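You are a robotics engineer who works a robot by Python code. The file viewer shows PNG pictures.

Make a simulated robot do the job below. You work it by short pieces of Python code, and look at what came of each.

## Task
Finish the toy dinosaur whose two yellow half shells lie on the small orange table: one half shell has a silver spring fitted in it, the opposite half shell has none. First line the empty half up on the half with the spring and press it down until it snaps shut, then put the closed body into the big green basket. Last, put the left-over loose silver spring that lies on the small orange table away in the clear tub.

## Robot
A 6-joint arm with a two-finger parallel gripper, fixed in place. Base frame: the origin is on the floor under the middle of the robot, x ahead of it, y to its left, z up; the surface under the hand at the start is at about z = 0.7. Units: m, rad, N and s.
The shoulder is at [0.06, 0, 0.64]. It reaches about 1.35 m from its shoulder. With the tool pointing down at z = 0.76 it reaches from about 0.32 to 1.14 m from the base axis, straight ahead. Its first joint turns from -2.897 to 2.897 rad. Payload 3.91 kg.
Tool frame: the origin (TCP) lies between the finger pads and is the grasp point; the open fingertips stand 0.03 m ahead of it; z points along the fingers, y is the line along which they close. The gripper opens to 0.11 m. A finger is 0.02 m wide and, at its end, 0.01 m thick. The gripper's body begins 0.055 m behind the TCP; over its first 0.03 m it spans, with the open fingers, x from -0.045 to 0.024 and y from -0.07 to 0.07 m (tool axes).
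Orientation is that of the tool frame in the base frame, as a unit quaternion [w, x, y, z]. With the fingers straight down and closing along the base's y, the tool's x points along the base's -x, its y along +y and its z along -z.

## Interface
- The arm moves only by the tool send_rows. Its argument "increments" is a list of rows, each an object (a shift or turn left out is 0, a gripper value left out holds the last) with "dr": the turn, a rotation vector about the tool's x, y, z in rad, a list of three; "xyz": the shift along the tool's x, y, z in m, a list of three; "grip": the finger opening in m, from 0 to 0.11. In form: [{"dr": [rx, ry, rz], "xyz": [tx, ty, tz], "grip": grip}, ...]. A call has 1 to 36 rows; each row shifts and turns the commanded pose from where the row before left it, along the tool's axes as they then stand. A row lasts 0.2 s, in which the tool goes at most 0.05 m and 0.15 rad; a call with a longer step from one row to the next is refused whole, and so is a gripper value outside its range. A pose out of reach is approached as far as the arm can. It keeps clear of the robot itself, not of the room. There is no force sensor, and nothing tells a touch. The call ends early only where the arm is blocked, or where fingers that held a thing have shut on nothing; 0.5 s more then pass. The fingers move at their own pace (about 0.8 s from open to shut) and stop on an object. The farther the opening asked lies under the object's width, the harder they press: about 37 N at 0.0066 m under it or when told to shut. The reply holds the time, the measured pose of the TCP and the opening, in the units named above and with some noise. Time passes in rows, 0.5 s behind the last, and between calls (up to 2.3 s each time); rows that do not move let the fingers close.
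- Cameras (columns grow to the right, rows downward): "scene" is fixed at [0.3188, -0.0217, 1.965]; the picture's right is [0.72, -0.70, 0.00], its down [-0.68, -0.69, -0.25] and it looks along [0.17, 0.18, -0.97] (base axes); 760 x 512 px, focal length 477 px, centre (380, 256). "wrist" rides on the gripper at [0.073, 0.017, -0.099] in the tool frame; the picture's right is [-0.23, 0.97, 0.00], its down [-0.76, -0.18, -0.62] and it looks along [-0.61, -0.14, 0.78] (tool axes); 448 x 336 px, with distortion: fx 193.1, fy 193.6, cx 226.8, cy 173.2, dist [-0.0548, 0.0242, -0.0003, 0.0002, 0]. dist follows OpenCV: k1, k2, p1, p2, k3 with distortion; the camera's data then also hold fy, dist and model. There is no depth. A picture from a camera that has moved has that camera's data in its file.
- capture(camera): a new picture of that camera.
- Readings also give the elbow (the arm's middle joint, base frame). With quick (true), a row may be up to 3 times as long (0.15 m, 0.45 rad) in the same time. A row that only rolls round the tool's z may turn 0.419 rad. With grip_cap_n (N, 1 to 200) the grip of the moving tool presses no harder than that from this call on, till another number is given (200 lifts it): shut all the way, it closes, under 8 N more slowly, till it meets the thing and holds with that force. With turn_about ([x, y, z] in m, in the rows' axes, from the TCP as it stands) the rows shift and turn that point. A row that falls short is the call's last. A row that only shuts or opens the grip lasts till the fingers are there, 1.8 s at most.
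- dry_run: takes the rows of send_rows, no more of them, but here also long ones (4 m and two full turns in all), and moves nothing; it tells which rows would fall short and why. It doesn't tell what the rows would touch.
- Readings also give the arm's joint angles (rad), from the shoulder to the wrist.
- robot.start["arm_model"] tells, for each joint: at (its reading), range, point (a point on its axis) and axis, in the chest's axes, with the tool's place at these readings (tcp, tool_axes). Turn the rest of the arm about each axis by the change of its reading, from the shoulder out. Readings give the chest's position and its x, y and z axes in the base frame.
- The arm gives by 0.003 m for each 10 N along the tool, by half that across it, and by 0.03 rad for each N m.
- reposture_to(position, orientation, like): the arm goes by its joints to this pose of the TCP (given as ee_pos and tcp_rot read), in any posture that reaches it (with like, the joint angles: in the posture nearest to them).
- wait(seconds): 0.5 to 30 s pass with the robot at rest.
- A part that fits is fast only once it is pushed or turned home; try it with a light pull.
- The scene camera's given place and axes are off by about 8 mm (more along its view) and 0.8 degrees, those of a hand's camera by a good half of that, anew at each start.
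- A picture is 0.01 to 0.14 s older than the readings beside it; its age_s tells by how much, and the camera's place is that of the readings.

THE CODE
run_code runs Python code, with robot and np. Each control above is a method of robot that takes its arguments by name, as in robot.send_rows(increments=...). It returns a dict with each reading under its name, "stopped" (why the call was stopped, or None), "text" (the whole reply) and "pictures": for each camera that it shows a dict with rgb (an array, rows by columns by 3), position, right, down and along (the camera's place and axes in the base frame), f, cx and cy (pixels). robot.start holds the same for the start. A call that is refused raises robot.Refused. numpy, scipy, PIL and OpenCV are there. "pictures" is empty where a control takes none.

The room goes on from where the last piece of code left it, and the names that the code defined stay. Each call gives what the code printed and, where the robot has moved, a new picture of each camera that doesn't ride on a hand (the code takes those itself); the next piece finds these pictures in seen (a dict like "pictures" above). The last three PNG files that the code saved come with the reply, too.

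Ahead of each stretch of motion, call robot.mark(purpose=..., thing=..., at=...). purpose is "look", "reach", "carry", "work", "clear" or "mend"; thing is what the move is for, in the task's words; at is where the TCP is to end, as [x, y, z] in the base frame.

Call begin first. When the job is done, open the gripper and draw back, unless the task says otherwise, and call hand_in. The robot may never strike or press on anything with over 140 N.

Request:
begin()

```text
The code runs in /workdir/runs/start0.
clock: 0.0
ee_pos: [0.6243, 0.4035, 1.0957]
tcp_rot: [0.002, 0.001, 1.0, 0.0]
opening: 0.1099
joint angles: [-0.623, 0.169, 0.0, 1.326, -0.002, 1.642, 0.623]
elbow: [0.1776, 0.0838, 1.2179]
chest position: [0.0624, 0.0014, 0.6388]
chest axes: [[1.0, 0.0, -0.0033], [0.0, 1.0, -0.0017], [0.0033, 0.0017, 1.0]]
at 0 s; pictures: scene
```

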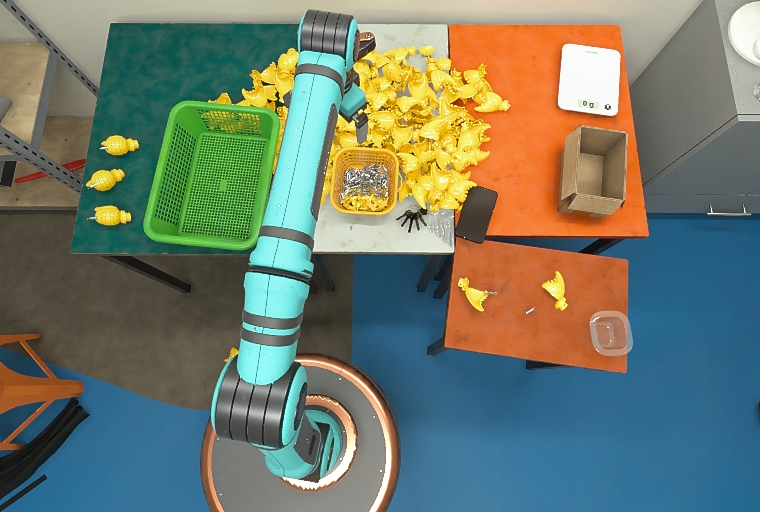

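```python
import json, cv2
from PIL import Image
s=robot.start
print({k:v for k,v in s.items() if k not in('pictures',)})
print([m for m in dir(robot) if not m.startswith('_')])
sc=s['pictures']['scene']
print({k:v for k,v in sc.items() if k!='rgb'})
def crop(rgb,x0,y0,x1,y1,k,name):
    im=Image.fromarray(rgb).crop((x0,y0,x1,y1)).resize(((x1-x0)*k,(y1-y0)*k),Image.BICUBIC); im.save(name)
crop(sc['rgb'],430,230,650,385,5,'a.png')
r=robot.capture(camera='wrist'); w=r['pictures']['wrist']; print({k:v for k,v in w.items() if k!='rgb'})
crop(w['rgb'],0,0,448,336,2,'w.png')
```

```text
{'stopped': None, 'text': 'clock: 0.0\nee_pos: [0.6243, 0.4035, 1.0957]\ntcp_rot: [0.002, 0.001, 1.0, 0.0]\nopening: 0.1099\njoint angles: [-0.623, 0.169, 0.0, 1.326, -0.002, 1.642, 0.623]\nelbow: [0.1776, 0.0838, 1.2179]\nchest position: [0.0624, 0.0014, 0.6388]\nchest axes: [[1.0, 0.0, -0.0033], [0.0, 1.0, -0.0017], [0.0033, 0.0017, 1.0]]', 'clock': 0.0, 'ee_pos': [0.6243, 0.4035, 1.0957], 'tcp_rot': [0.002, 0.001, 1.0, 0.0], 'opening': 0.1099, 'joint angles': [-0.623, 0.169, 0.0, 1.326, -0.002, 1.642, 0.623], 'elbow': [0.1776, 0.0838, 1.2179], 'chest position': [0.0624, 0.0014, 0.6388], 'chest axes': [[1.0, 0.0, -0.0033], [0.0, 1.0, -0.0017], [0.0033, 0.0017, 1.0]], 'arm_model': {'at': [-0.62273, 0.16895, 0.0, 1.32575, -0.00192, 1.64235, 0.62256], 'range': [[-2.86234, 2.86234], [-1.46608, 2.05949], [0.0, 0.0], [0.03491, 2.56563], [-2.86234, 2.86234], [-2.00713, 2.00713], [-3.00197, 3.00197]], 'point': [[-0.0016, -0.0008, -0.1493], [-0.0021, -0.0011, 0.0007], [0.0216, 0.0161, 0.1761], [0.114, 0.0827, 0.5778], [0.2527, 0.1823, 0.6379], [0.554, 0.3987, 0.6676], [0.5546, 0.3989, 0.5976]], 'axis': [[0.0033, 0.0017, -1.0], [-0.5832, 0.8123, -0.0005], [0.0, 0.0, 0.0], [-0.5832, 0.8123, -0.0005], [0.8097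, 0.5814, 0.0798], [-0.5831, 0.8124, -0.0025], [0.0082, 0.0028, -1.0]], 'slides': [False, False, False, False, False, False, False], 'tcp': [0.5557, 0.3993, 0.4626], 'tool_axes': [[-1.0, 0.0001, -0.0082], [0.0001, 1.0, 0.0028], [0.0082, 0.0028, -1.0]]}}
['Refused', 'start']
{'position': array([ 0.3188, -0.0217,  1.965 ]), 'right': array([ 0.7159, -0.6982,  0.    ]), 'down': array([-0.6767, -0.6938, -0.2463]), 'along': array([ 0.172 ,  0.1763, -0.9692]), 'f': 477.1, 'cx': 380.0, 'cy': 256.0, 'age_s': 0.028}
{'position': array([0.5495, 0.4189, 1.1956]), 'right': array([ 2.267e-01,  9.739e-01, -4.000e-04]), 'down': array([ 0.7606, -0.1767,  0.6247]), 'along': array([ 0.6084, -0.1419, -0.7809]), 'f': 193.1, 'cx': 226.8, 'cy': 173.2, 'fy': 193.6, 'dist': array([-0.0548,  0.0242, -0.0003,  0.0002,  0.    ]), 'model': 'radial', 'age_s': 0.029}
at 0 s; pictures: a.png, w.png
```

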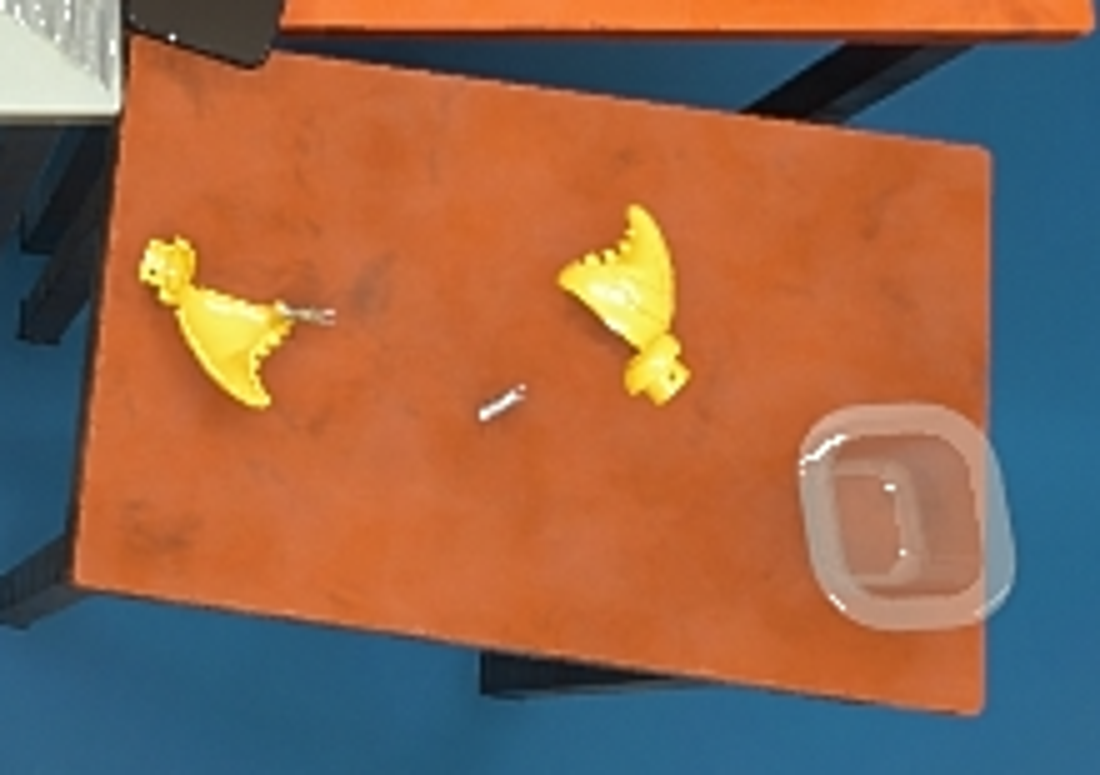

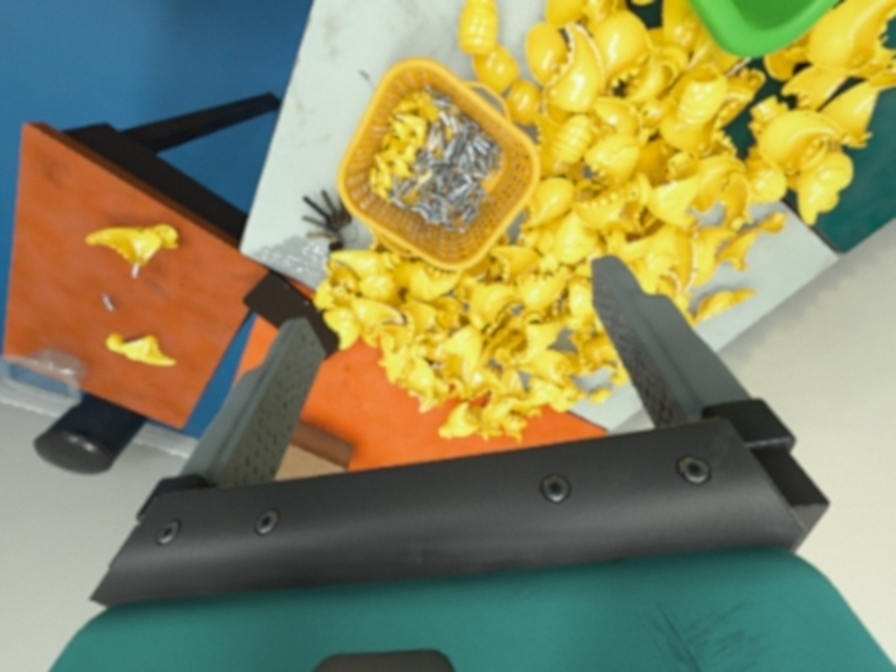

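```python
from scipy.spatial.transform import Rotation as Rot
def ray(c,u,v):
    if 'dist' in c and c['dist'] is not None:
        K=np.array([[c['f'],0,c['cx']],[0,c['fy'],c['cy']],[0,0,1]])
        p=cv2.undistortPointsIter(np.array([[[u,v]]],float),K,np.array(c['dist'],float),None,None,(3,50,1e-9))[0,0]
    else: p=[(u-c['cx'])/c['f'],(v-c['cy'])/c['f']]
    d=p[0]*np.array(c['right'])+p[1]*np.array(c['down'])+np.array(c['along'])
    return np.array(c['position']),d/np.linalg.norm(d)
def onz(c,u,v,z):
    o,d=ray(c,u,v); return o+d*(z-o[2])/d[2]
def proj(c,P):
    P=np.atleast_2d(P)-np.array(c['position'])
    X=np.stack([P@c['right'],P@c['down'],P@c['along']],1)
    x=X[:,0]/X[:,2];y=X[:,1]/X[:,2]
    if 'dist' in c:
        k1,k2,p1,p2,k3=c['dist'];r2=x*x+y*y;g=1+k1*r2+k2*r2*r2+k3*r2**3
        x,y=x*g+2*p1*x*y+p2*(r2+2*x*x),y*g+p1*(r2+2*y*y)+2*p2*x*y
    return np.stack([c['f']*x+c['cx'],c.get('fy',c['f'])*y+c['cy']],1)
def tri(obs):
    A=np.zeros((3,3));b=np.zeros(3);L=[]
    for c,u,v in obs:
        o,d=ray(c,u,v);M=np.eye(3)-np.outer(d,d);A+=M;b+=M@o;L.append((o,M))
    p=np.linalg.solve(A,b);return p,[round(float(np.linalg.norm(M@(p-o))),4) for o,M in L]
def avg(cam,n=8):
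    L=[robot.capture(camera=cam)['pictures'][cam] for i in range(n)]
    c=dict(L[-1]);c['rgb']=np.mean([l['rgb'].astype(float) for l in L],0).round().astype(np.uint8)
    for k in('position','right','down','along'): c[k]=np.mean([l[k] for l in L],0)
    return c
S0=avg('scene');W0=avg('wrist')
np.set_printoptions(precision=4,suppress=True)
print('corner near-left',tri([(S0,444.8,346.4),(W0,11.5,62)]))
print('corner far-right',tri([(S0,627.6,259.6),(W0,90,214)]))
print('spring',tri([(S0,530,310.5),(W0,54.5,151.5)]))
print('white corner',tri([(S0,454,252),(W0,120,125)]))
crop(S0['rgb'],450,265,514,325,14,'a.png');crop(S0['rgb'],518,262,582,322,14,'b.png');crop(W0['rgb'],20,90,120,200,9,'w.png')
```

```text
corner near-left (array([ 0.5011, -0.0857,  0.6905]), [0.0055, 0.0055])
corner far-right (array([ 1.0239, -0.2724,  0.6925]), [0.0004, 0.0004])
spring (array([ 0.7295, -0.1777,  0.6947]), [0.0033, 0.0033])
white corner (array([0.7005, 0.0753, 0.6951]), [0.0025, 0.0025])
at 0 s; pictures: a.png, b.png, w.png
```

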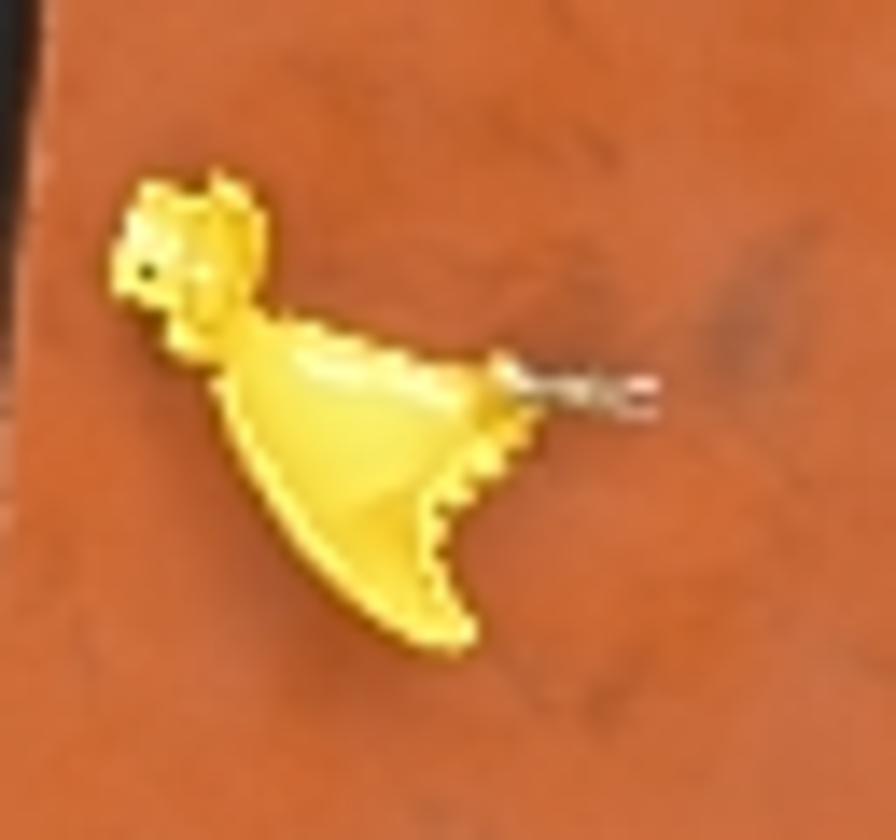

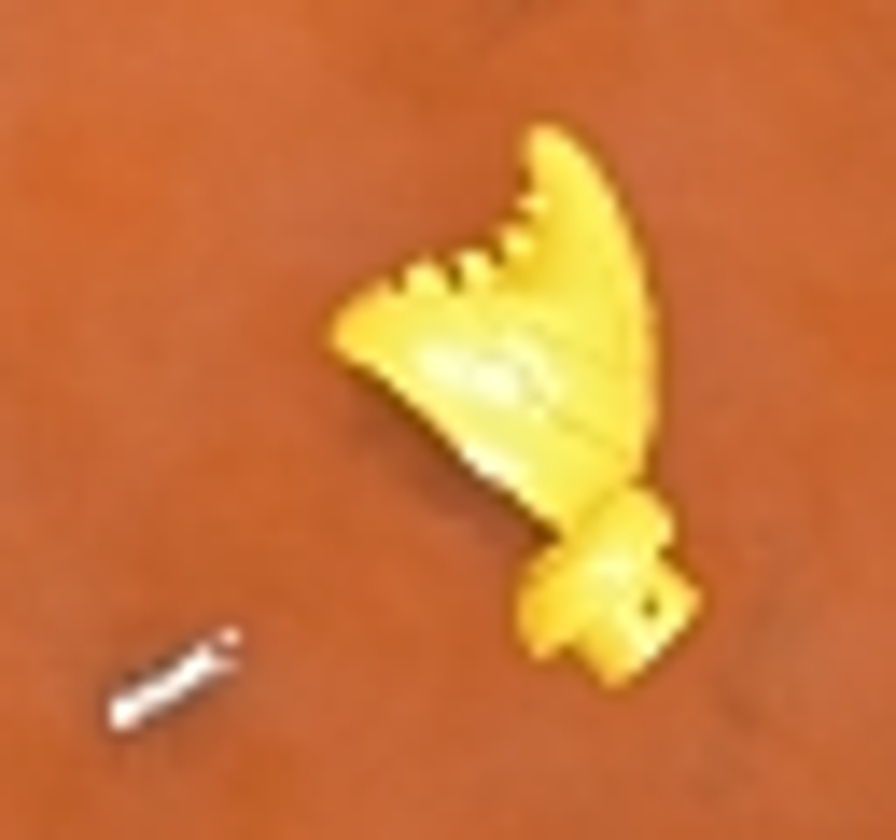

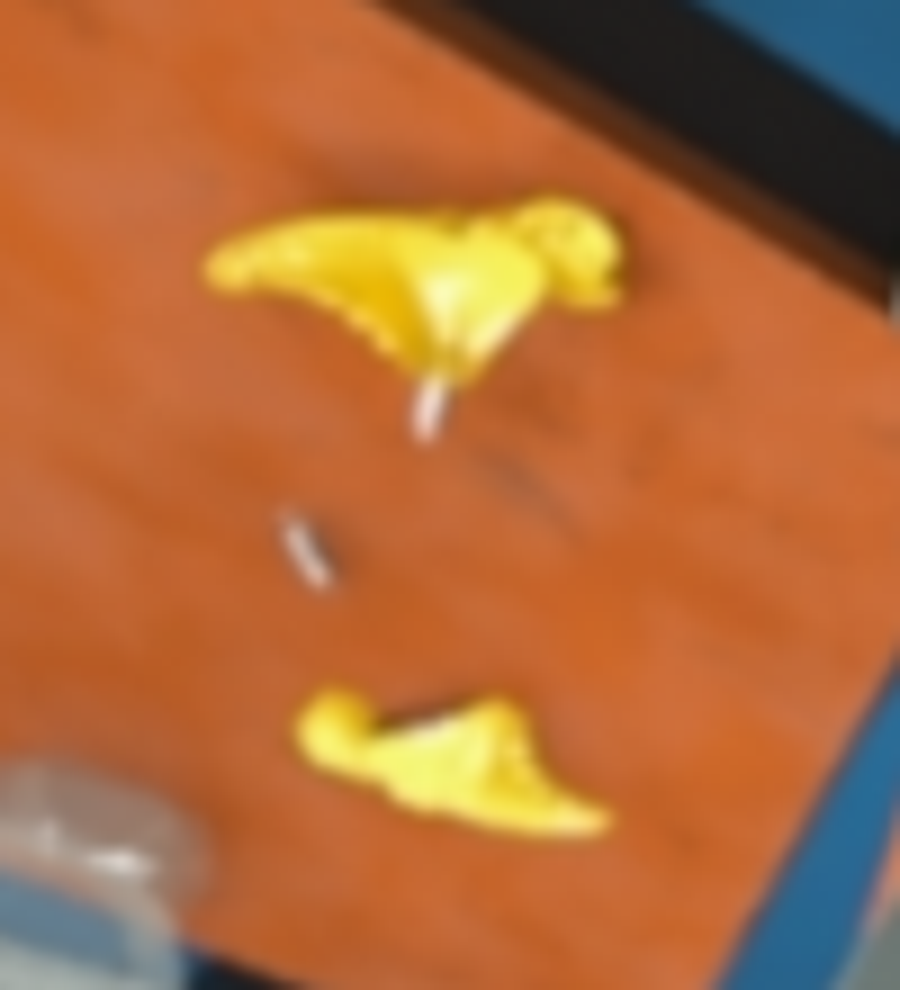

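```python
def ortho(c,cx,cy,z,half=0.08,res=0.0002,grid=0.01,name=None,gridon=True):
    n=int(round(2*half/res))
    xs=cx-half+(np.arange(n)+.5)*res; ys=cy+half-(np.arange(n)+.5)*res
    X,Y=np.meshgrid(xs,ys)
    uv=proj(c,np.stack([X.ravel(),Y.ravel(),np.full(X.size,z)],1)).astype(np.float32)
    im=cv2.remap(c['rgb'],uv[:,0].reshape(n,n),uv[:,1].reshape(n,n),cv2.INTER_CUBIC)
    if gridon:
        ov=im.copy()
        for g in np.arange(np.ceil((cx-half)/grid),(cx+half)/grid):
            u=int((g*grid-cx+half)/res);cv2.line(ov,(u,0),(u,n),(0,0,0),1);cv2.putText(ov,'%.2f'%(g*grid),(u+2,12),0,0.4,(255,255,255),1);cv2.putText(im,'%.2f'%(g*grid),(u+2,12),0,0.4,(255,255,255),1)
        for g in np.arange(np.ceil((cy-half)/grid),(cy+half)/grid):
            v=int((cy+half-g*grid)/res);cv2.line(ov,(0,v),(n,v),(0,0,0),1);cv2.putText(ov,'%.2f'%(g*grid),(2,v-2),0,0.4,(255,255,255),1);cv2.putText(im,'%.2f'%(g*grid),(2,v-2),0,0.4,(255,255,255),1)
        im=cv2.addWeighted(im,.75,ov,.25,0)
    if name: Image.fromarray(im).save(name)
    return im
ortho(S0,0.75,-0.18,0.70,0.3,0.0006,0.05,'a.png')
print(onz(S0,473,295,0.715),onz(S0,555,291,0.70))
ortho(S0,0.645,-0.03,0.715,name='b.png');ortho(S0,0.83,-0.19,0.70,name='c.png');
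```

```text
[ 0.6425 -0.0426  0.715 ] [ 0.812  -0.1892  0.7   ]
at 0 s; pictures: a.png, b.png, c.png
```

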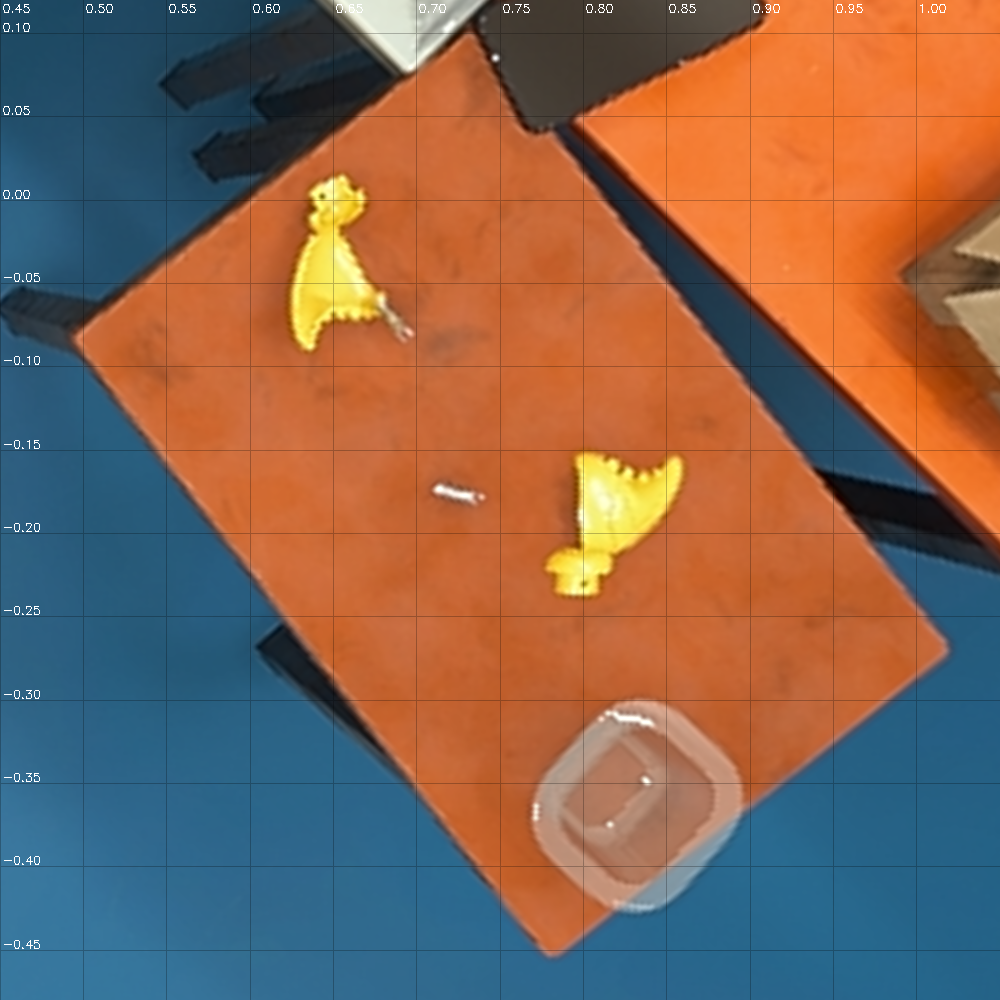

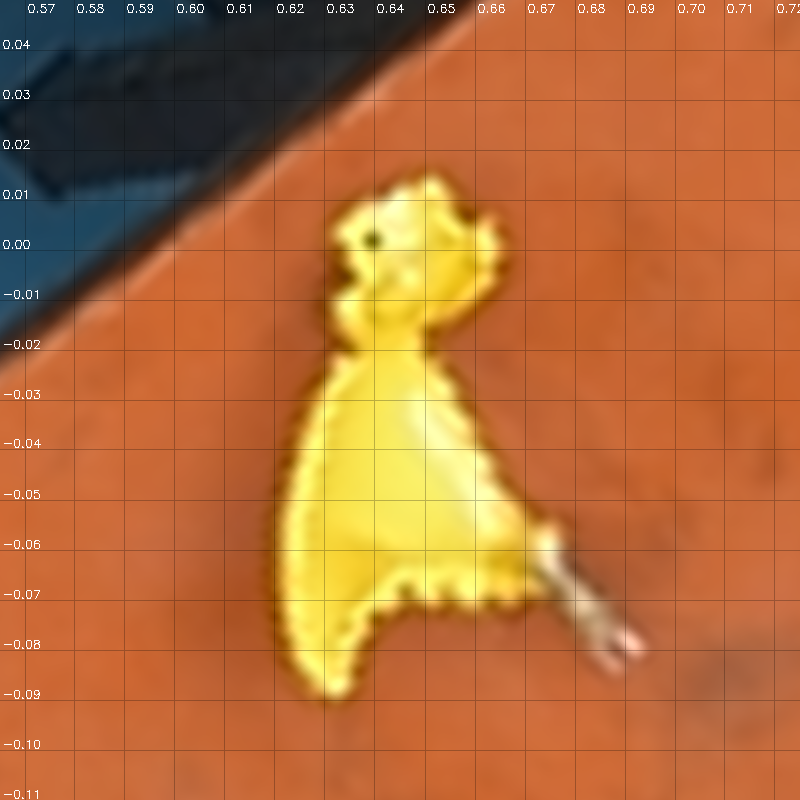

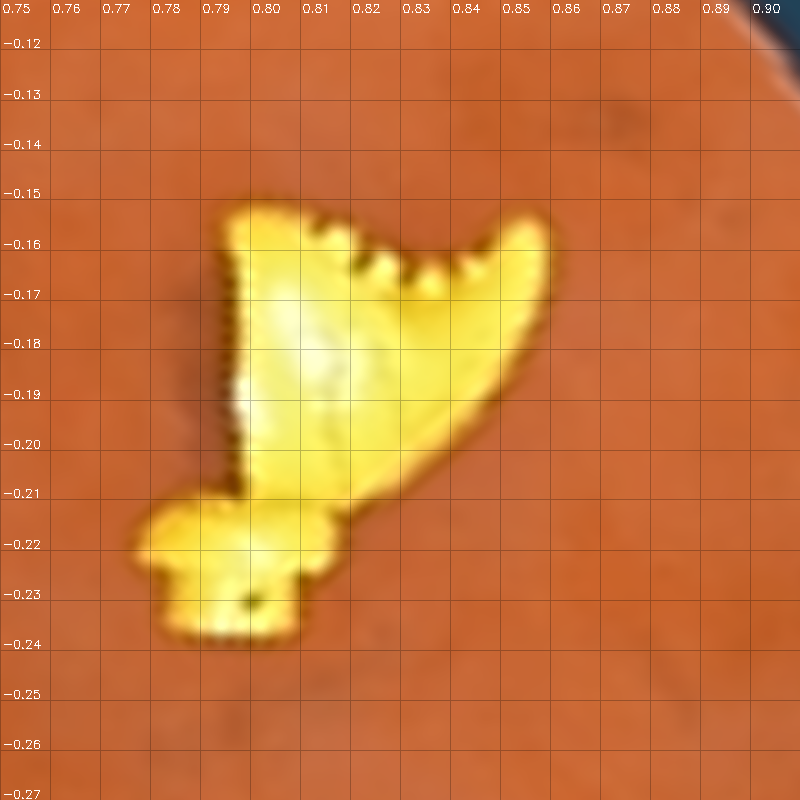

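```python
from scipy.spatial.transform import Slerp
from scipy.interpolate import CubicSpline, PchipInterpolator
R0=np.diag([-1.,1,-1])
def Rz(a): return Rot.from_euler('z',a,degrees=True).as_matrix()
def Ryaw(a): return Rz(a)@R0
def q2R(q): return Rot.from_quat([q[1],q[2],q[3],q[0]]).as_matrix()
def avgp(cam,n=10):
    rs=[robot.capture(camera=cam) for i in range(n)];L=[r['pictures'][cam] for r in rs]
    c=dict(L[-1]);c['rgb']=np.mean([l['rgb'].astype(float) for l in L],0).round().astype(np.uint8)
    for k in('position','right','down','along'): c[k]=np.mean([l[k] for l in L],0)
    if 'ee_pos' in rs[0]:
        c['p']=np.mean([r['ee_pos'] for r in rs],0);c['R']=Rot.from_matrix([q2R(r['tcp_rot']) for r in rs]).mean().as_matrix();c['open']=np.mean([r['opening'] for r in rs])
        c['psd']=np.std([r['ee_pos'] for r in rs],0)
    return c
W0=avgp('wrist');print(W0.get('p'),W0.get('psd'),W0.get('R'))
cmd={'p':np.array(s['ee_pos']),'R':R0.copy()}
def plan(wps,grip=None,v=0.045,w=0.13,nmin=2,ease=0.25):
    # wps: list of (p,R); smooth path through them
    P=np.array([cmd['p']]+[np.array(a,float) for a,b in wps]);Rs=Rot.from_matrix([cmd['R']]+[b for a,b in wps])
    d=np.maximum(np.linalg.norm(np.diff(P,axis=0),axis=1)/v,(Rs[:-1].inv()*Rs[1:]).magnitude()/w);d=np.maximum(d,1e-6)
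    t=np.r_[0,np.cumsum(d)];f=PchipInterpolator(t,P);sl=Slerp(t,Rs)
    n=max(nmin,int(np.ceil(t[-1]))+1)
    while True:
        k=np.arange(n)+.5;m=max(1,min(3,n*ease));vel=np.minimum(1,np.minimum(k,n-k)/m);tt=np.r_[0,np.cumsum(vel)];tt=np.clip(tt/tt[-1]*t[-1],0,t[-1])
        Q=f(tt);RR=sl(tt)
        dp=np.diff(Q,axis=0);dr=(RR[:-1].inv()*RR[1:]).as_rotvec()
        if np.linalg.norm(dp,axis=1).max()<=min(0.0495,v*1.1) and np.linalg.norm(dr,axis=1).max()<=min(0.149,w*1.14):break
        n+=1
    rows=[]
    for i in range(n):
        r={'xyz':(RR[i].as_matrix().T@dp[i]).tolist(),'dr':dr[i].tolist()}
        if grip is not None and i==0:r['grip']=grip
        rows.append(r)
    return rows,P[-1],Rs[-1].as_matrix()
def go(wps,grip=None,kw={},**k):
    rows,p,R=plan(wps,grip,**k)
    r=robot.send_rows(increments=rows,**kw)
    cmd['p']=p;cmd['R']=R
    rep(r,len(rows));return r
def rep(r,n=0):
    print(n,'rows; stopped',r['stopped'],'t',r['clock'],'pos',r['ee_pos'],'err mm',(np.array(r['ee_pos'])-cmd['p'])*1e3,'rot err',Rot.from_matrix(q2R(r['tcp_rot'])@cmd['R'].T).as_rotvec(),'open',r['opening'],'q',r['joint angles'])
tg=[0.655,-0.035,0.795]
rows,_,_=plan([([0.625,0.15,0.93],Ryaw(25)),(tg,Ryaw(45))])
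print(robot.dry_run(increments=rows)['text'])
robot.mark(purpose='reach',thing='empty half shell (passing over the half with the spring)',at=tg)
r=go([([0.625,0.15,0.93],Ryaw(25)),(tg,Ryaw(45))])
W1=avgp('wrist');crop(W1['rgb'],0,0,448,336,2,'w.png');print(W1['p'],W1['psd'])
```

```text
None None None
every row is in reach
14 rows; stopped None t 3.9 pos [0.6554, -0.0352, 0.7967] err mm [ 0.4 -0.2  1.7] rot err [ 0.0015 -0.0037  0.0031] open 0.1099 q [0.063, 0.073, 0.0, 2.0, 0.003, 1.059, -0.85]
Traceback (most recent call last):
  File "code4", line 48, in <module>
    W1=avgp('wrist');crop(W1['rgb'],0,0,448,336,2,'w.png');print(W1['p'],W1['psd'])
                                                                 ~~^^^^^
KeyError: 'p'
at 4 s; pictures: scene, w.png
```

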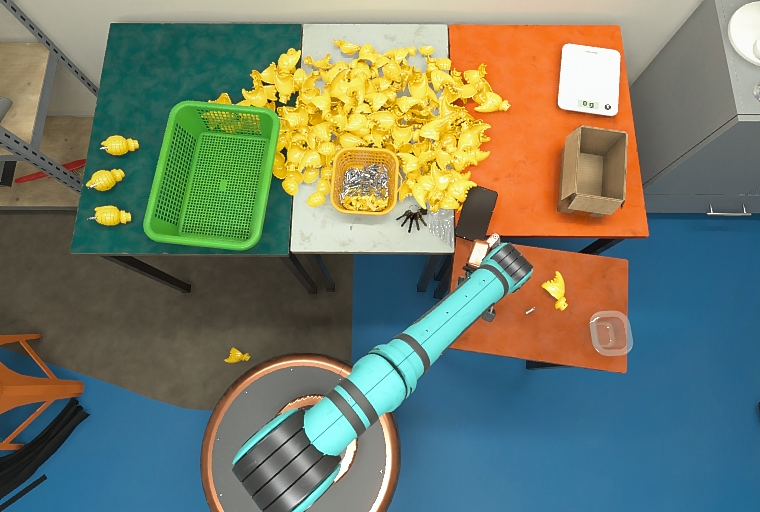

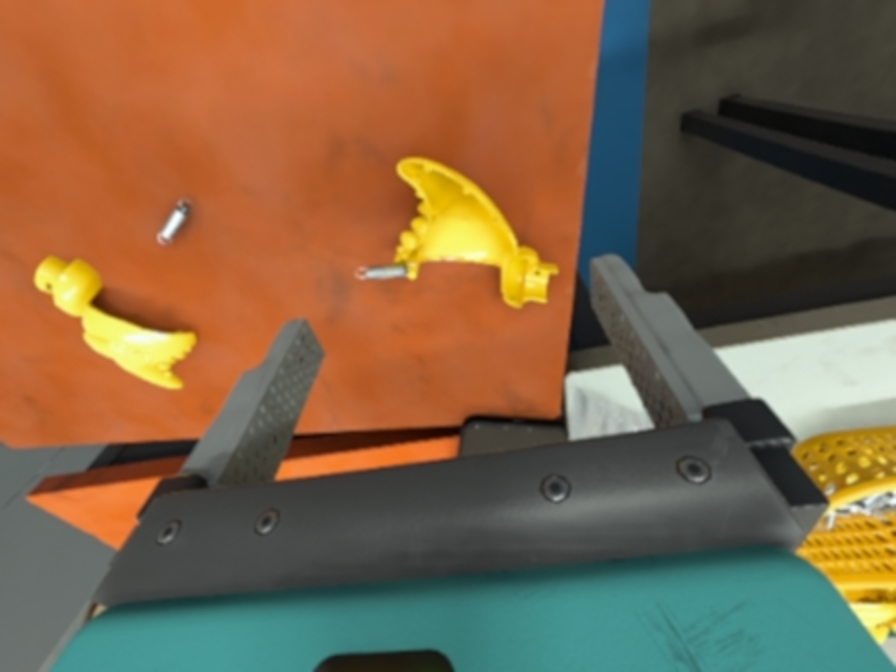

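```python
S1=avg('scene')
W1=avg('wrist',20);W1['p']=np.array(r['ee_pos']);W1['R']=q2R(r['tcp_rot'])
print({k:v for k,v in W1.items() if k!='rgb'})
for i in range(4):
    c=robot.capture(camera='wrist');print(c['pictures']['wrist']['position'],c['pictures']['wrist']['along'])
print(c.keys(),c['text'])
crop(W1['rgb'],170,68,290,164,9,'a.png');crop(W1['rgb'],8,90,118,204,9,'b.png');crop(S1['rgb'],75,125,155,235,9,'c.png')
```

```text
{'position': array([ 0.5901, -0.0777,  0.8959]), 'right': array([-0.5285,  0.849 ,  0.0005]), 'down': array([0.6609, 0.4111, 0.6279]), 'along': array([ 0.5328,  0.3323, -0.7782]), 'f': 193.1, 'cx': 226.8, 'cy': 173.2, 'fy': 193.6, 'dist': array([-0.0548,  0.0242, -0.0003,  0.0002,  0.    ]), 'model': 'radial', 'age_s': 0.044, 'p': array([ 0.6554, -0.0352,  0.7967]), 'R': array([[-0.7049, -0.7093,  0.0037],
       [-0.7093,  0.7049,  0.0015],
       [-0.0037, -0.0015, -1.    ]])}
[ 0.5901 -0.0777  0.8959] [ 0.5328  0.3323 -0.7782]
[ 0.5901 -0.0777  0.8959] [ 0.5328  0.3323 -0.7782]
[ 0.5901 -0.0777  0.8959] [ 0.5328  0.3323 -0.7782]
[ 0.5901 -0.0777  0.8959] [ 0.5328  0.3323 -0.7782]
dict_keys(['stopped', 'text', 'taken', 'pictures']) taken
at 4 s; pictures: a.png, b.png, c.png
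```

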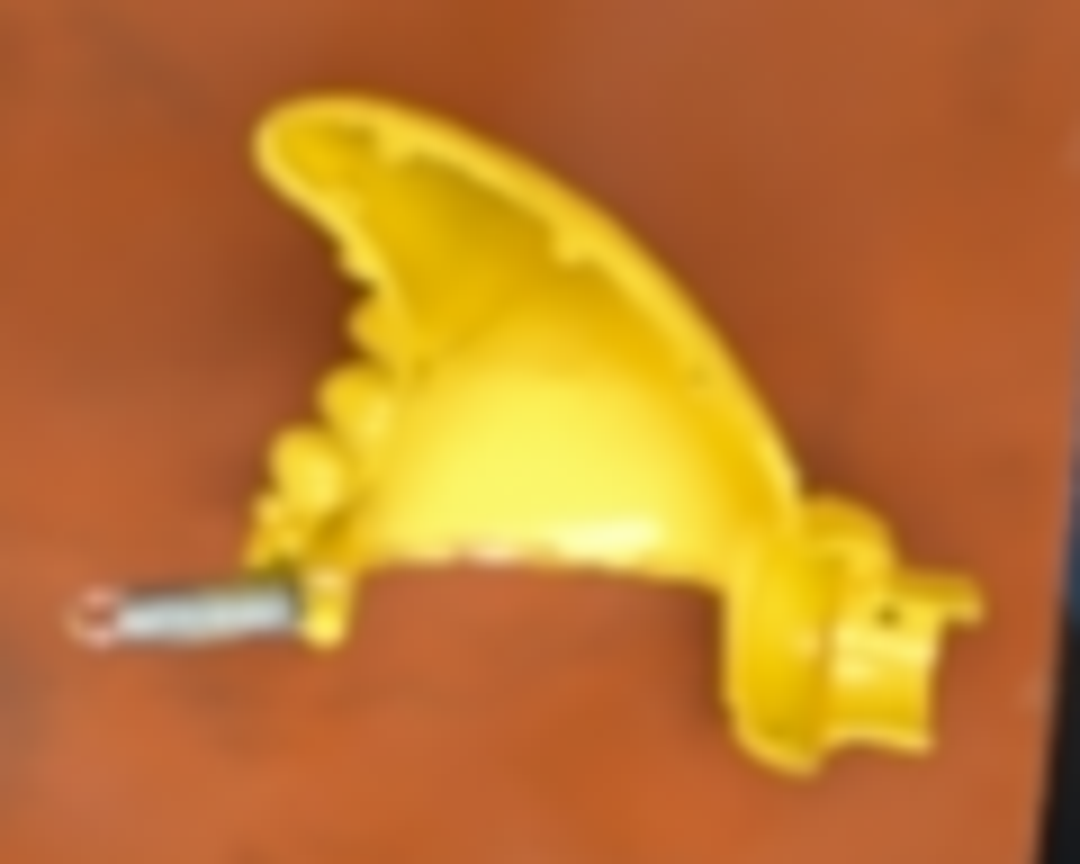

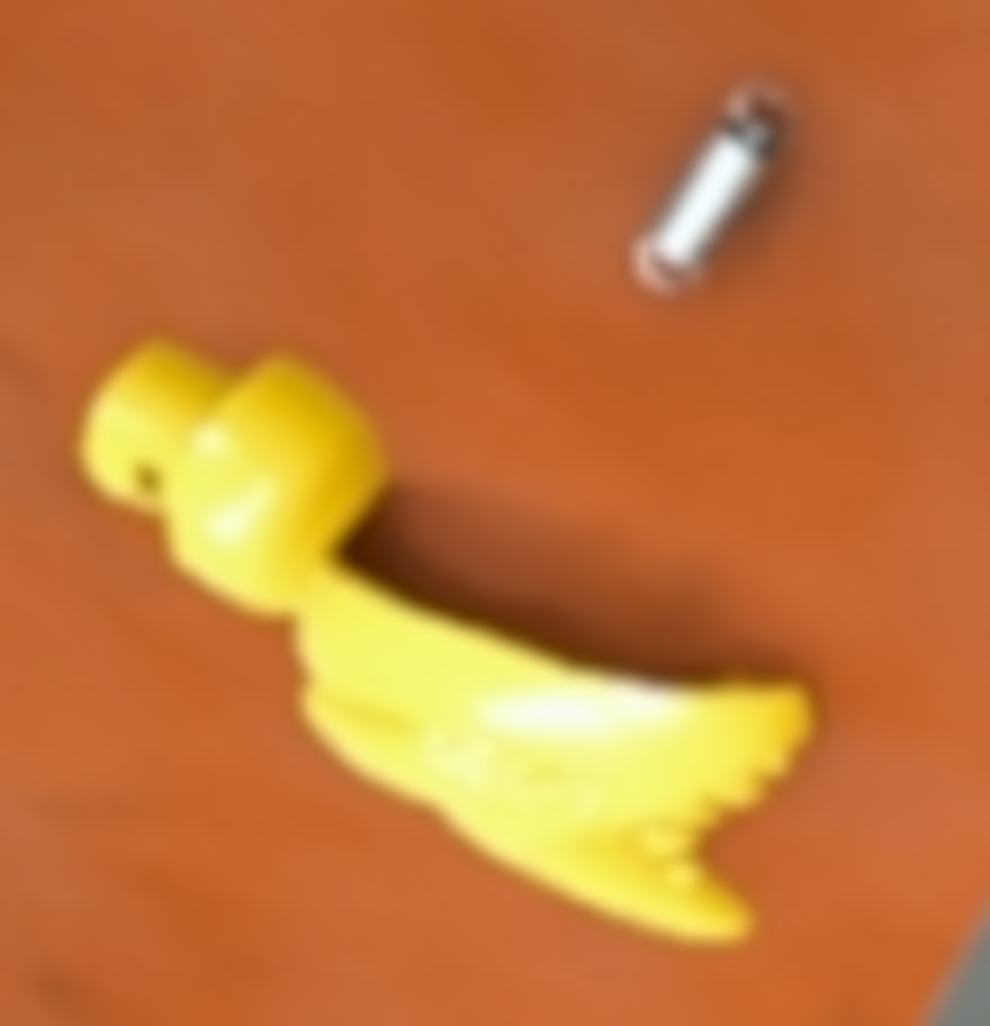

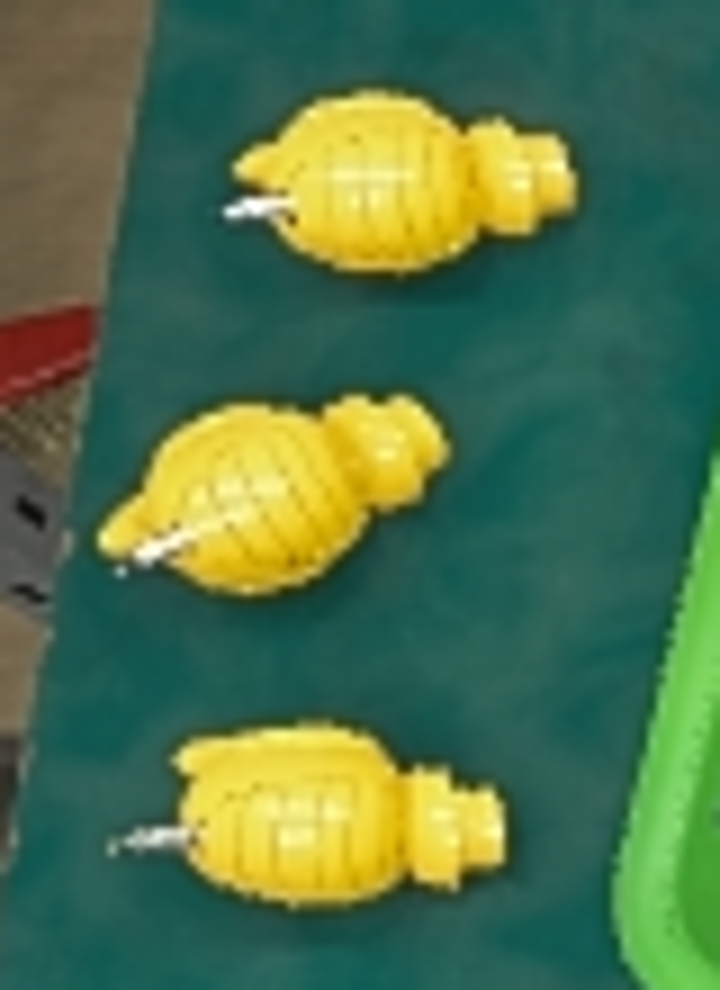

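```python
def wshot(r,n=16):
    c=avg('wrist',n);c['p']=np.array(r['ee_pos']);c['R']=q2R(r['tcp_rot']);c['open']=r['opening'];c['cp']=cmd['p'].copy();c['cR']=cmd['R'].copy();c['q']=r['joint angles'];return c
tg=[0.735,-0.105,0.785]
robot.mark(purpose='reach',thing='empty half shell',at=tg)
r=go([(tg,Ryaw(48))],v=0.035)
W2=wshot(r);crop(W2['rgb'],0,0,448,336,2,'w.png')
```

```text
5 rows; stopped None t 5.3 pos [0.7338, -0.1062, 0.7884] err mm [-1.2 -1.2  3.4] rot err [ 0.0035 -0.0028 -0.0035] open 0.1099 q [0.159, 0.213, 0.0, 1.84, 0.005, 1.082, -0.995]
at 5 s; pictures: scene, w.png
```

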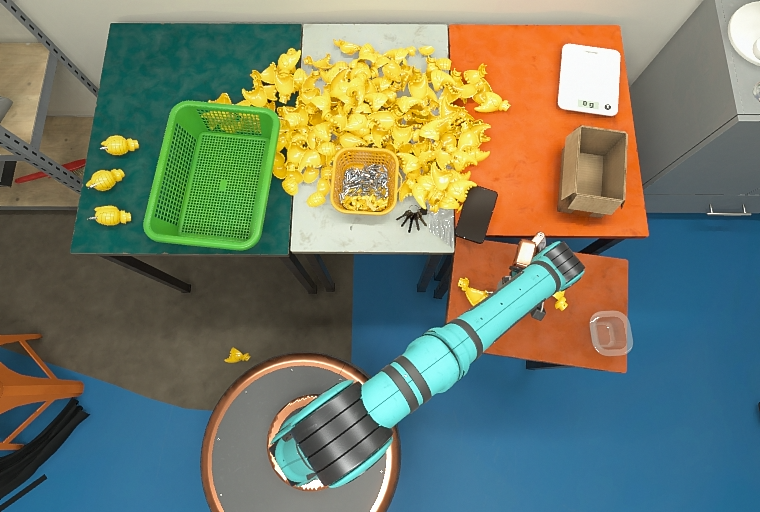

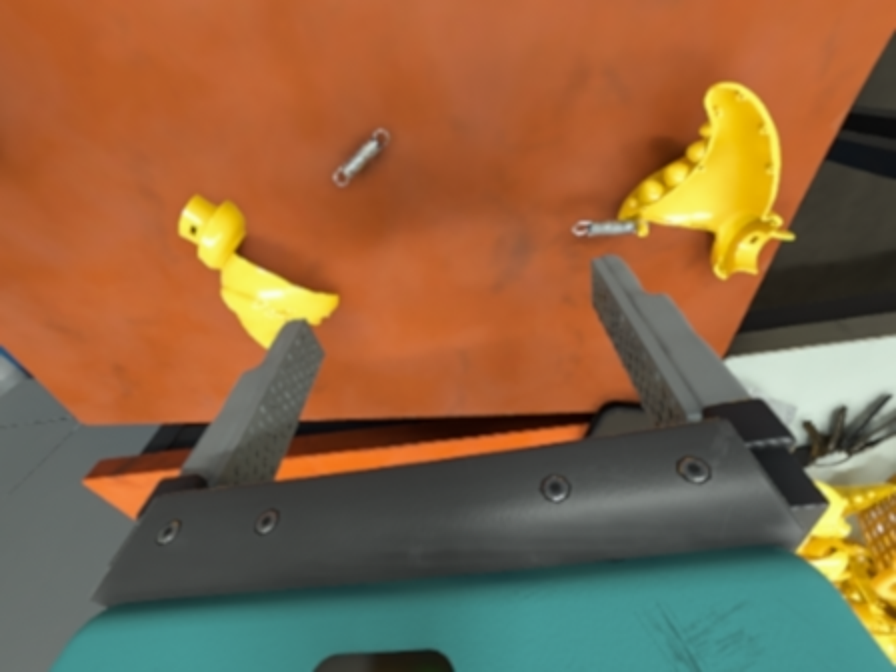

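```python
print({k:v for k,v in W2.items() if k!='rgb'})
def zoom(c,x0,y0,x1,y1,k,name,sharp=0,pts=None,step=10):
    rgb=c['rgb'].astype(np.float32)
    if sharp: rgb=rgb+sharp*(rgb-cv2.GaussianBlur(rgb,(0,0),1.2))
    M=np.array([[1/k,0,x0],[0,1/k,y0]],float)  # out (X,Y) -> pixel (x0+X/k,y0+Y/k), pixel centres at integers
    im=cv2.warpAffine(rgb,M,(int((x1-x0)*k),int((y1-y0)*k)),flags=cv2.INTER_LANCZOS4|cv2.WARP_INVERSE_MAP).clip(0,255).astype(np.uint8)
    for x in range(int(np.ceil(x0/step))*step,int(x1),step):
        cv2.line(im,(int((x-x0)*k),0),(int((x-x0)*k),8),(255,255,255),1);cv2.putText(im,str(x),(int((x-x0)*k)-12,22),0,0.45,(255,255,255),1)
    for y in range(int(np.ceil(y0/step))*step,int(y1),step):
        cv2.line(im,(0,int((y-y0)*k)),(8,int((y-y0)*k)),(255,255,255),1);cv2.putText(im,str(y),(10,int((y-y0)*k)+5),0,0.45,(255,255,255),1)
    if pts is not None:
        for P,col in pts:
            for u,v in np.atleast_2d(P): cv2.circle(im,(int(round((u-x0)*k)),int(round((v-y0)*k))),2,col,-1)
    if name: Image.fromarray(im).save(name)
    return im
zoom(W2,280,35,405,145,9,'a.png',1.5);zoom(W2,80,55,205,180,9,'b.png',1.5);zoom(W1,170,68,290,164,9,'c.png',1.5);
for c in (W1,W2): print(c['R'].T@(c['position']-c['p']))
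print(q2R(s['tcp_rot']).T@(W0['position']-s['ee_pos']))
```

```text
{'position': array([ 0.6699, -0.1508,  0.8866]), 'right': array([-0.5684,  0.8227,  0.0024]), 'down': array([0.641 , 0.441 , 0.6281]), 'along': array([ 0.5157,  0.3586, -0.7781]), 'f': 193.1, 'cx': 226.8, 'cy': 173.2, 'fy': 193.6, 'dist': array([-0.0548,  0.0242, -0.0003,  0.0002,  0.    ]), 'model': 'radial', 'age_s': 0.053, 'p': array([ 0.7338, -0.1062,  0.7884]), 'R': array([[-0.6718, -0.7408,  0.0028],
       [-0.7408,  0.6718,  0.0034],
       [-0.0045,  0.0002, -1.    ]]), 'open': 0.1099, 'cp': array([ 0.735, -0.105,  0.785]), 'cR': array([[-0.6691, -0.7431,  0.    ],
       [-0.7431,  0.6691,  0.    ],
       [-0.    ,  0.    , -1.    ]]), 'q': [0.159, 0.213, 0.0, 1.84, 0.005, 1.082, -0.995]}
[ 0.0758  0.0162 -0.0995]
[ 0.0755  0.0174 -0.0985]
[ 0.0744  0.0153 -0.1002]
at 5 s; pictures: a.png, b.png, c.png
```

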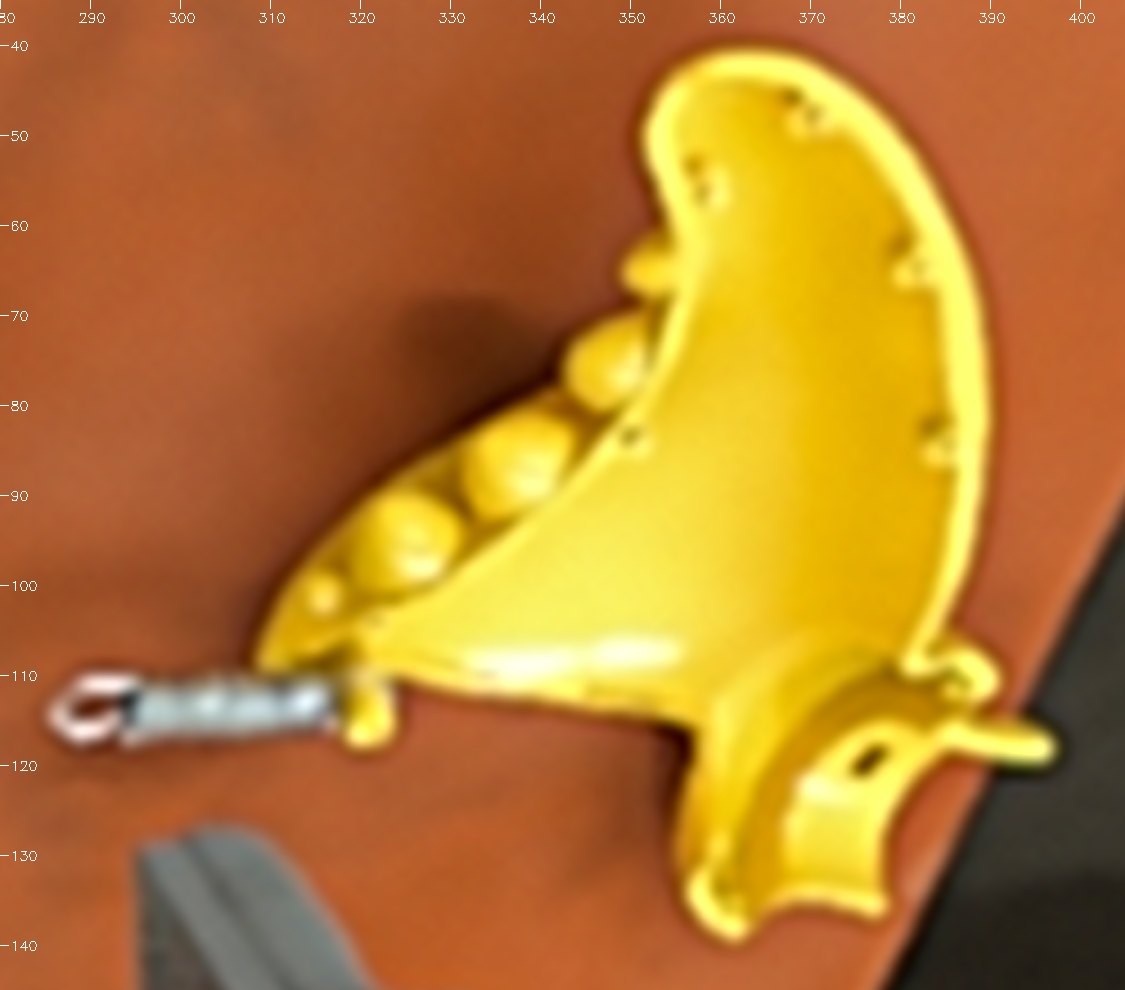

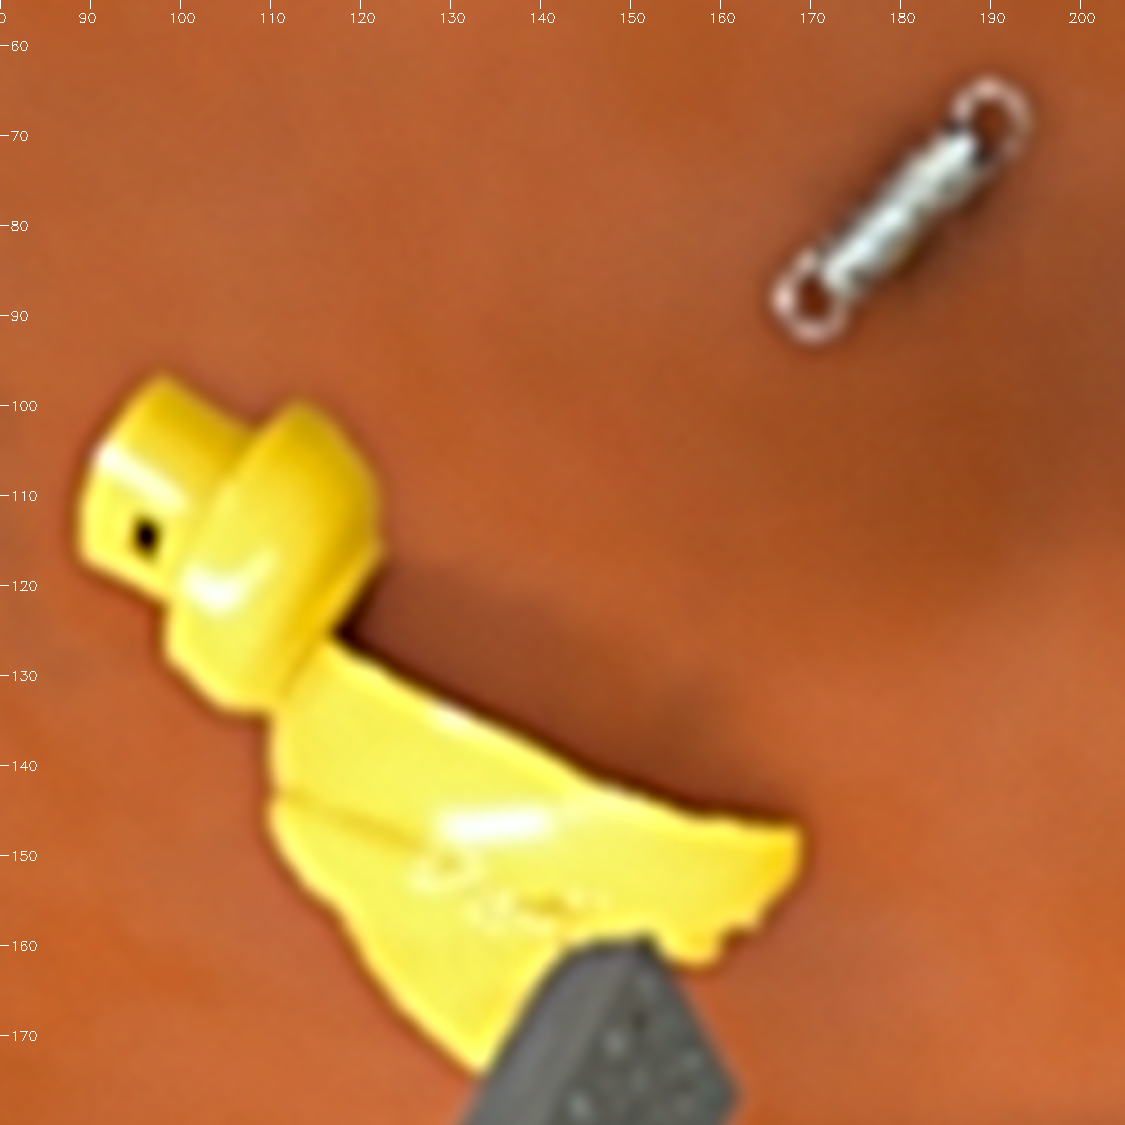

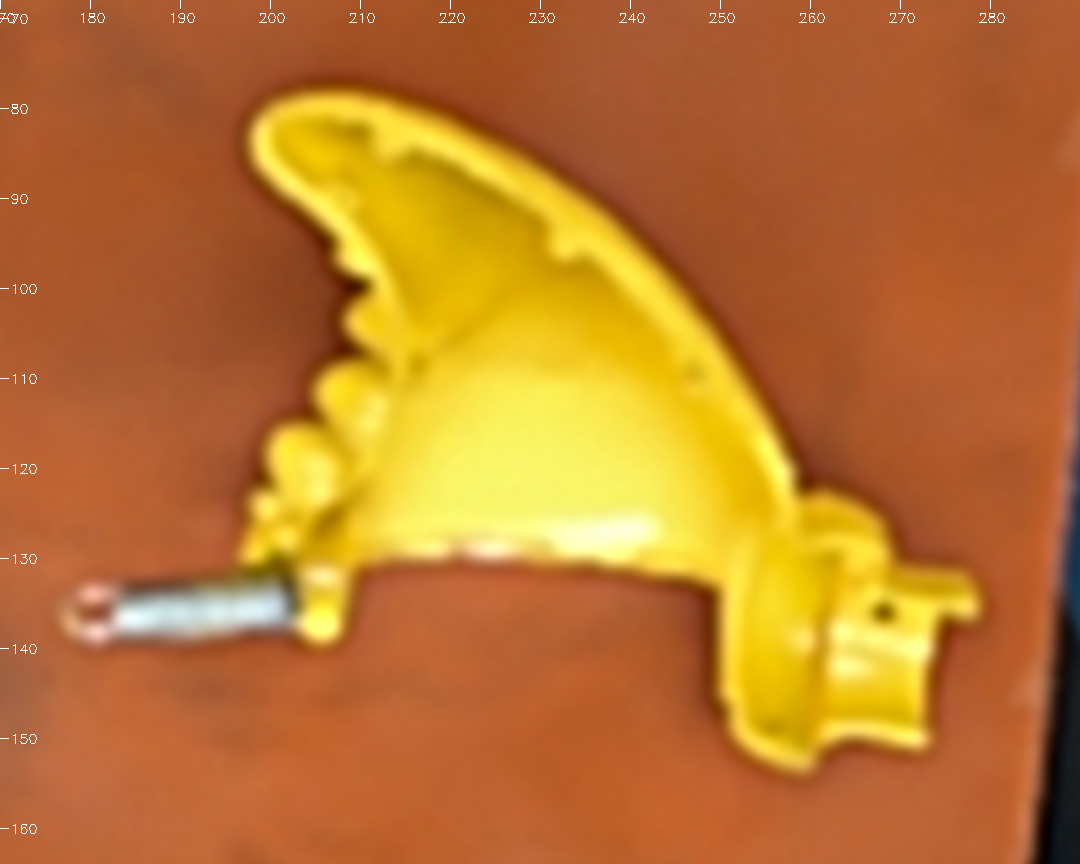

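```python
F={'Aeye':((268.1,135.8),(376.5,119.4)),'s3':((247.2,109.5),(385,84.3)),'s2':((233,94.5),(382,64.6)),'s1':((213,83.5),(370.2,47.7)),'s5':((216.3,108.8),(350,83.5)),'s4':((208,90.2),(358.2,56)),'post':((205.6,137.2),(321,115.3)),'loop':((180.5,136),(290.3,113.8)),'tubefar':((272.5,150.3),(377.8,136)),'tubenear':((278,135.5),(396.3,118.2)),'collarfar':((259.5,153),(361.7,138.6)),'tip':((199,82),(357,43.5)),'neck':((258,125.5),(381,108.7)),
'L1':((91.6,101.9),(190,68.3)),'L2':((81.7,118.9),(170.3,88.3)),'Beye':((23.9,142.6),(96.2,114.6)),'Btube':((25.3,127.5),(98,96.7)),'Bcollar':((38.6,129.2),(113,99.5)),'Bcorner':((96.9,165.9),(168.7,147)),'Bneck':((44.2,151),(116.5,125.3)),'Aarchneck':((250,133),(357.3,115.8)),'Acorner':((197,130.3),(308.5,109.3))}
for k,(a,b) in F.items(): print(k,*tri([(W1,*a),(W2,*b)]))
zoom(W1,130,110,350,260,5,'a.png',1.0,pts=[(proj(W1,W1['p']+np.array([[x,y,z] for x in(-.01,.01) for y in(-.055,.055,-.065,.065) for z in(0.03,0,-.03)])@W1['R'].T),(255,0,0))]);
```

```text
Aeye [0.6485 0.0097 0.7143] [0.0004, 0.0004]
s3 [ 0.6322 -0.031   0.7346] [0.0002, 0.0002]
s2 [ 0.6274 -0.0485  0.7382] [0.0001, 0.0001]
s1 [ 0.6277 -0.0665  0.7413] [0.0001, 0.0001]
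s5 [ 0.6466 -0.0529  0.7329] [0.0005, 0.0005]
s4 [ 0.6345 -0.0673  0.7393] [0.0002, 0.0002]
post [ 0.6766 -0.0479  0.7297] [0.0004, 0.0004]
loop [ 0.6912 -0.0685  0.7251] [0.0, 0.0]
tubefar [0.6577 0.0221 0.7199] [0.0003, 0.0003]
tubenear [0.6392 0.0118 0.7267] [0.0003, 0.0003]
collarfar [0.6687 0.0134 0.718 ] [0.0003, 0.0003]
tip [ 0.6318 -0.0761  0.7426] [0.0003, 0.0003]
neck [ 0.642  -0.0105  0.7279] [0.0011, 0.0011]
L1 [ 0.7132 -0.1579  0.7075] [0.0002, 0.0002]
L2 [ 0.7377 -0.1646  0.7071] [0.0001, 0.0001]
Beye [ 0.7947 -0.212   0.7154] [0.0001, 0.0001]
Btube [ 0.7838 -0.2183  0.7041] [0.0001, 0.0001]
Bcollar [ 0.7784 -0.2057  0.7042] [0.0001, 0.0001]
Bcorner [ 0.7946 -0.1404  0.7073] [0.0001, 0.0001]
Bneck [ 0.7948 -0.1928  0.7159] [0.0002, 0.0002]
Aarchneck [ 0.657  -0.0072  0.7119] [0.0002, 0.0002]
Acorner [ 0.6793 -0.0567  0.7214] [0.0003, 0.0003]
at 5 s; pictures: a.png
```

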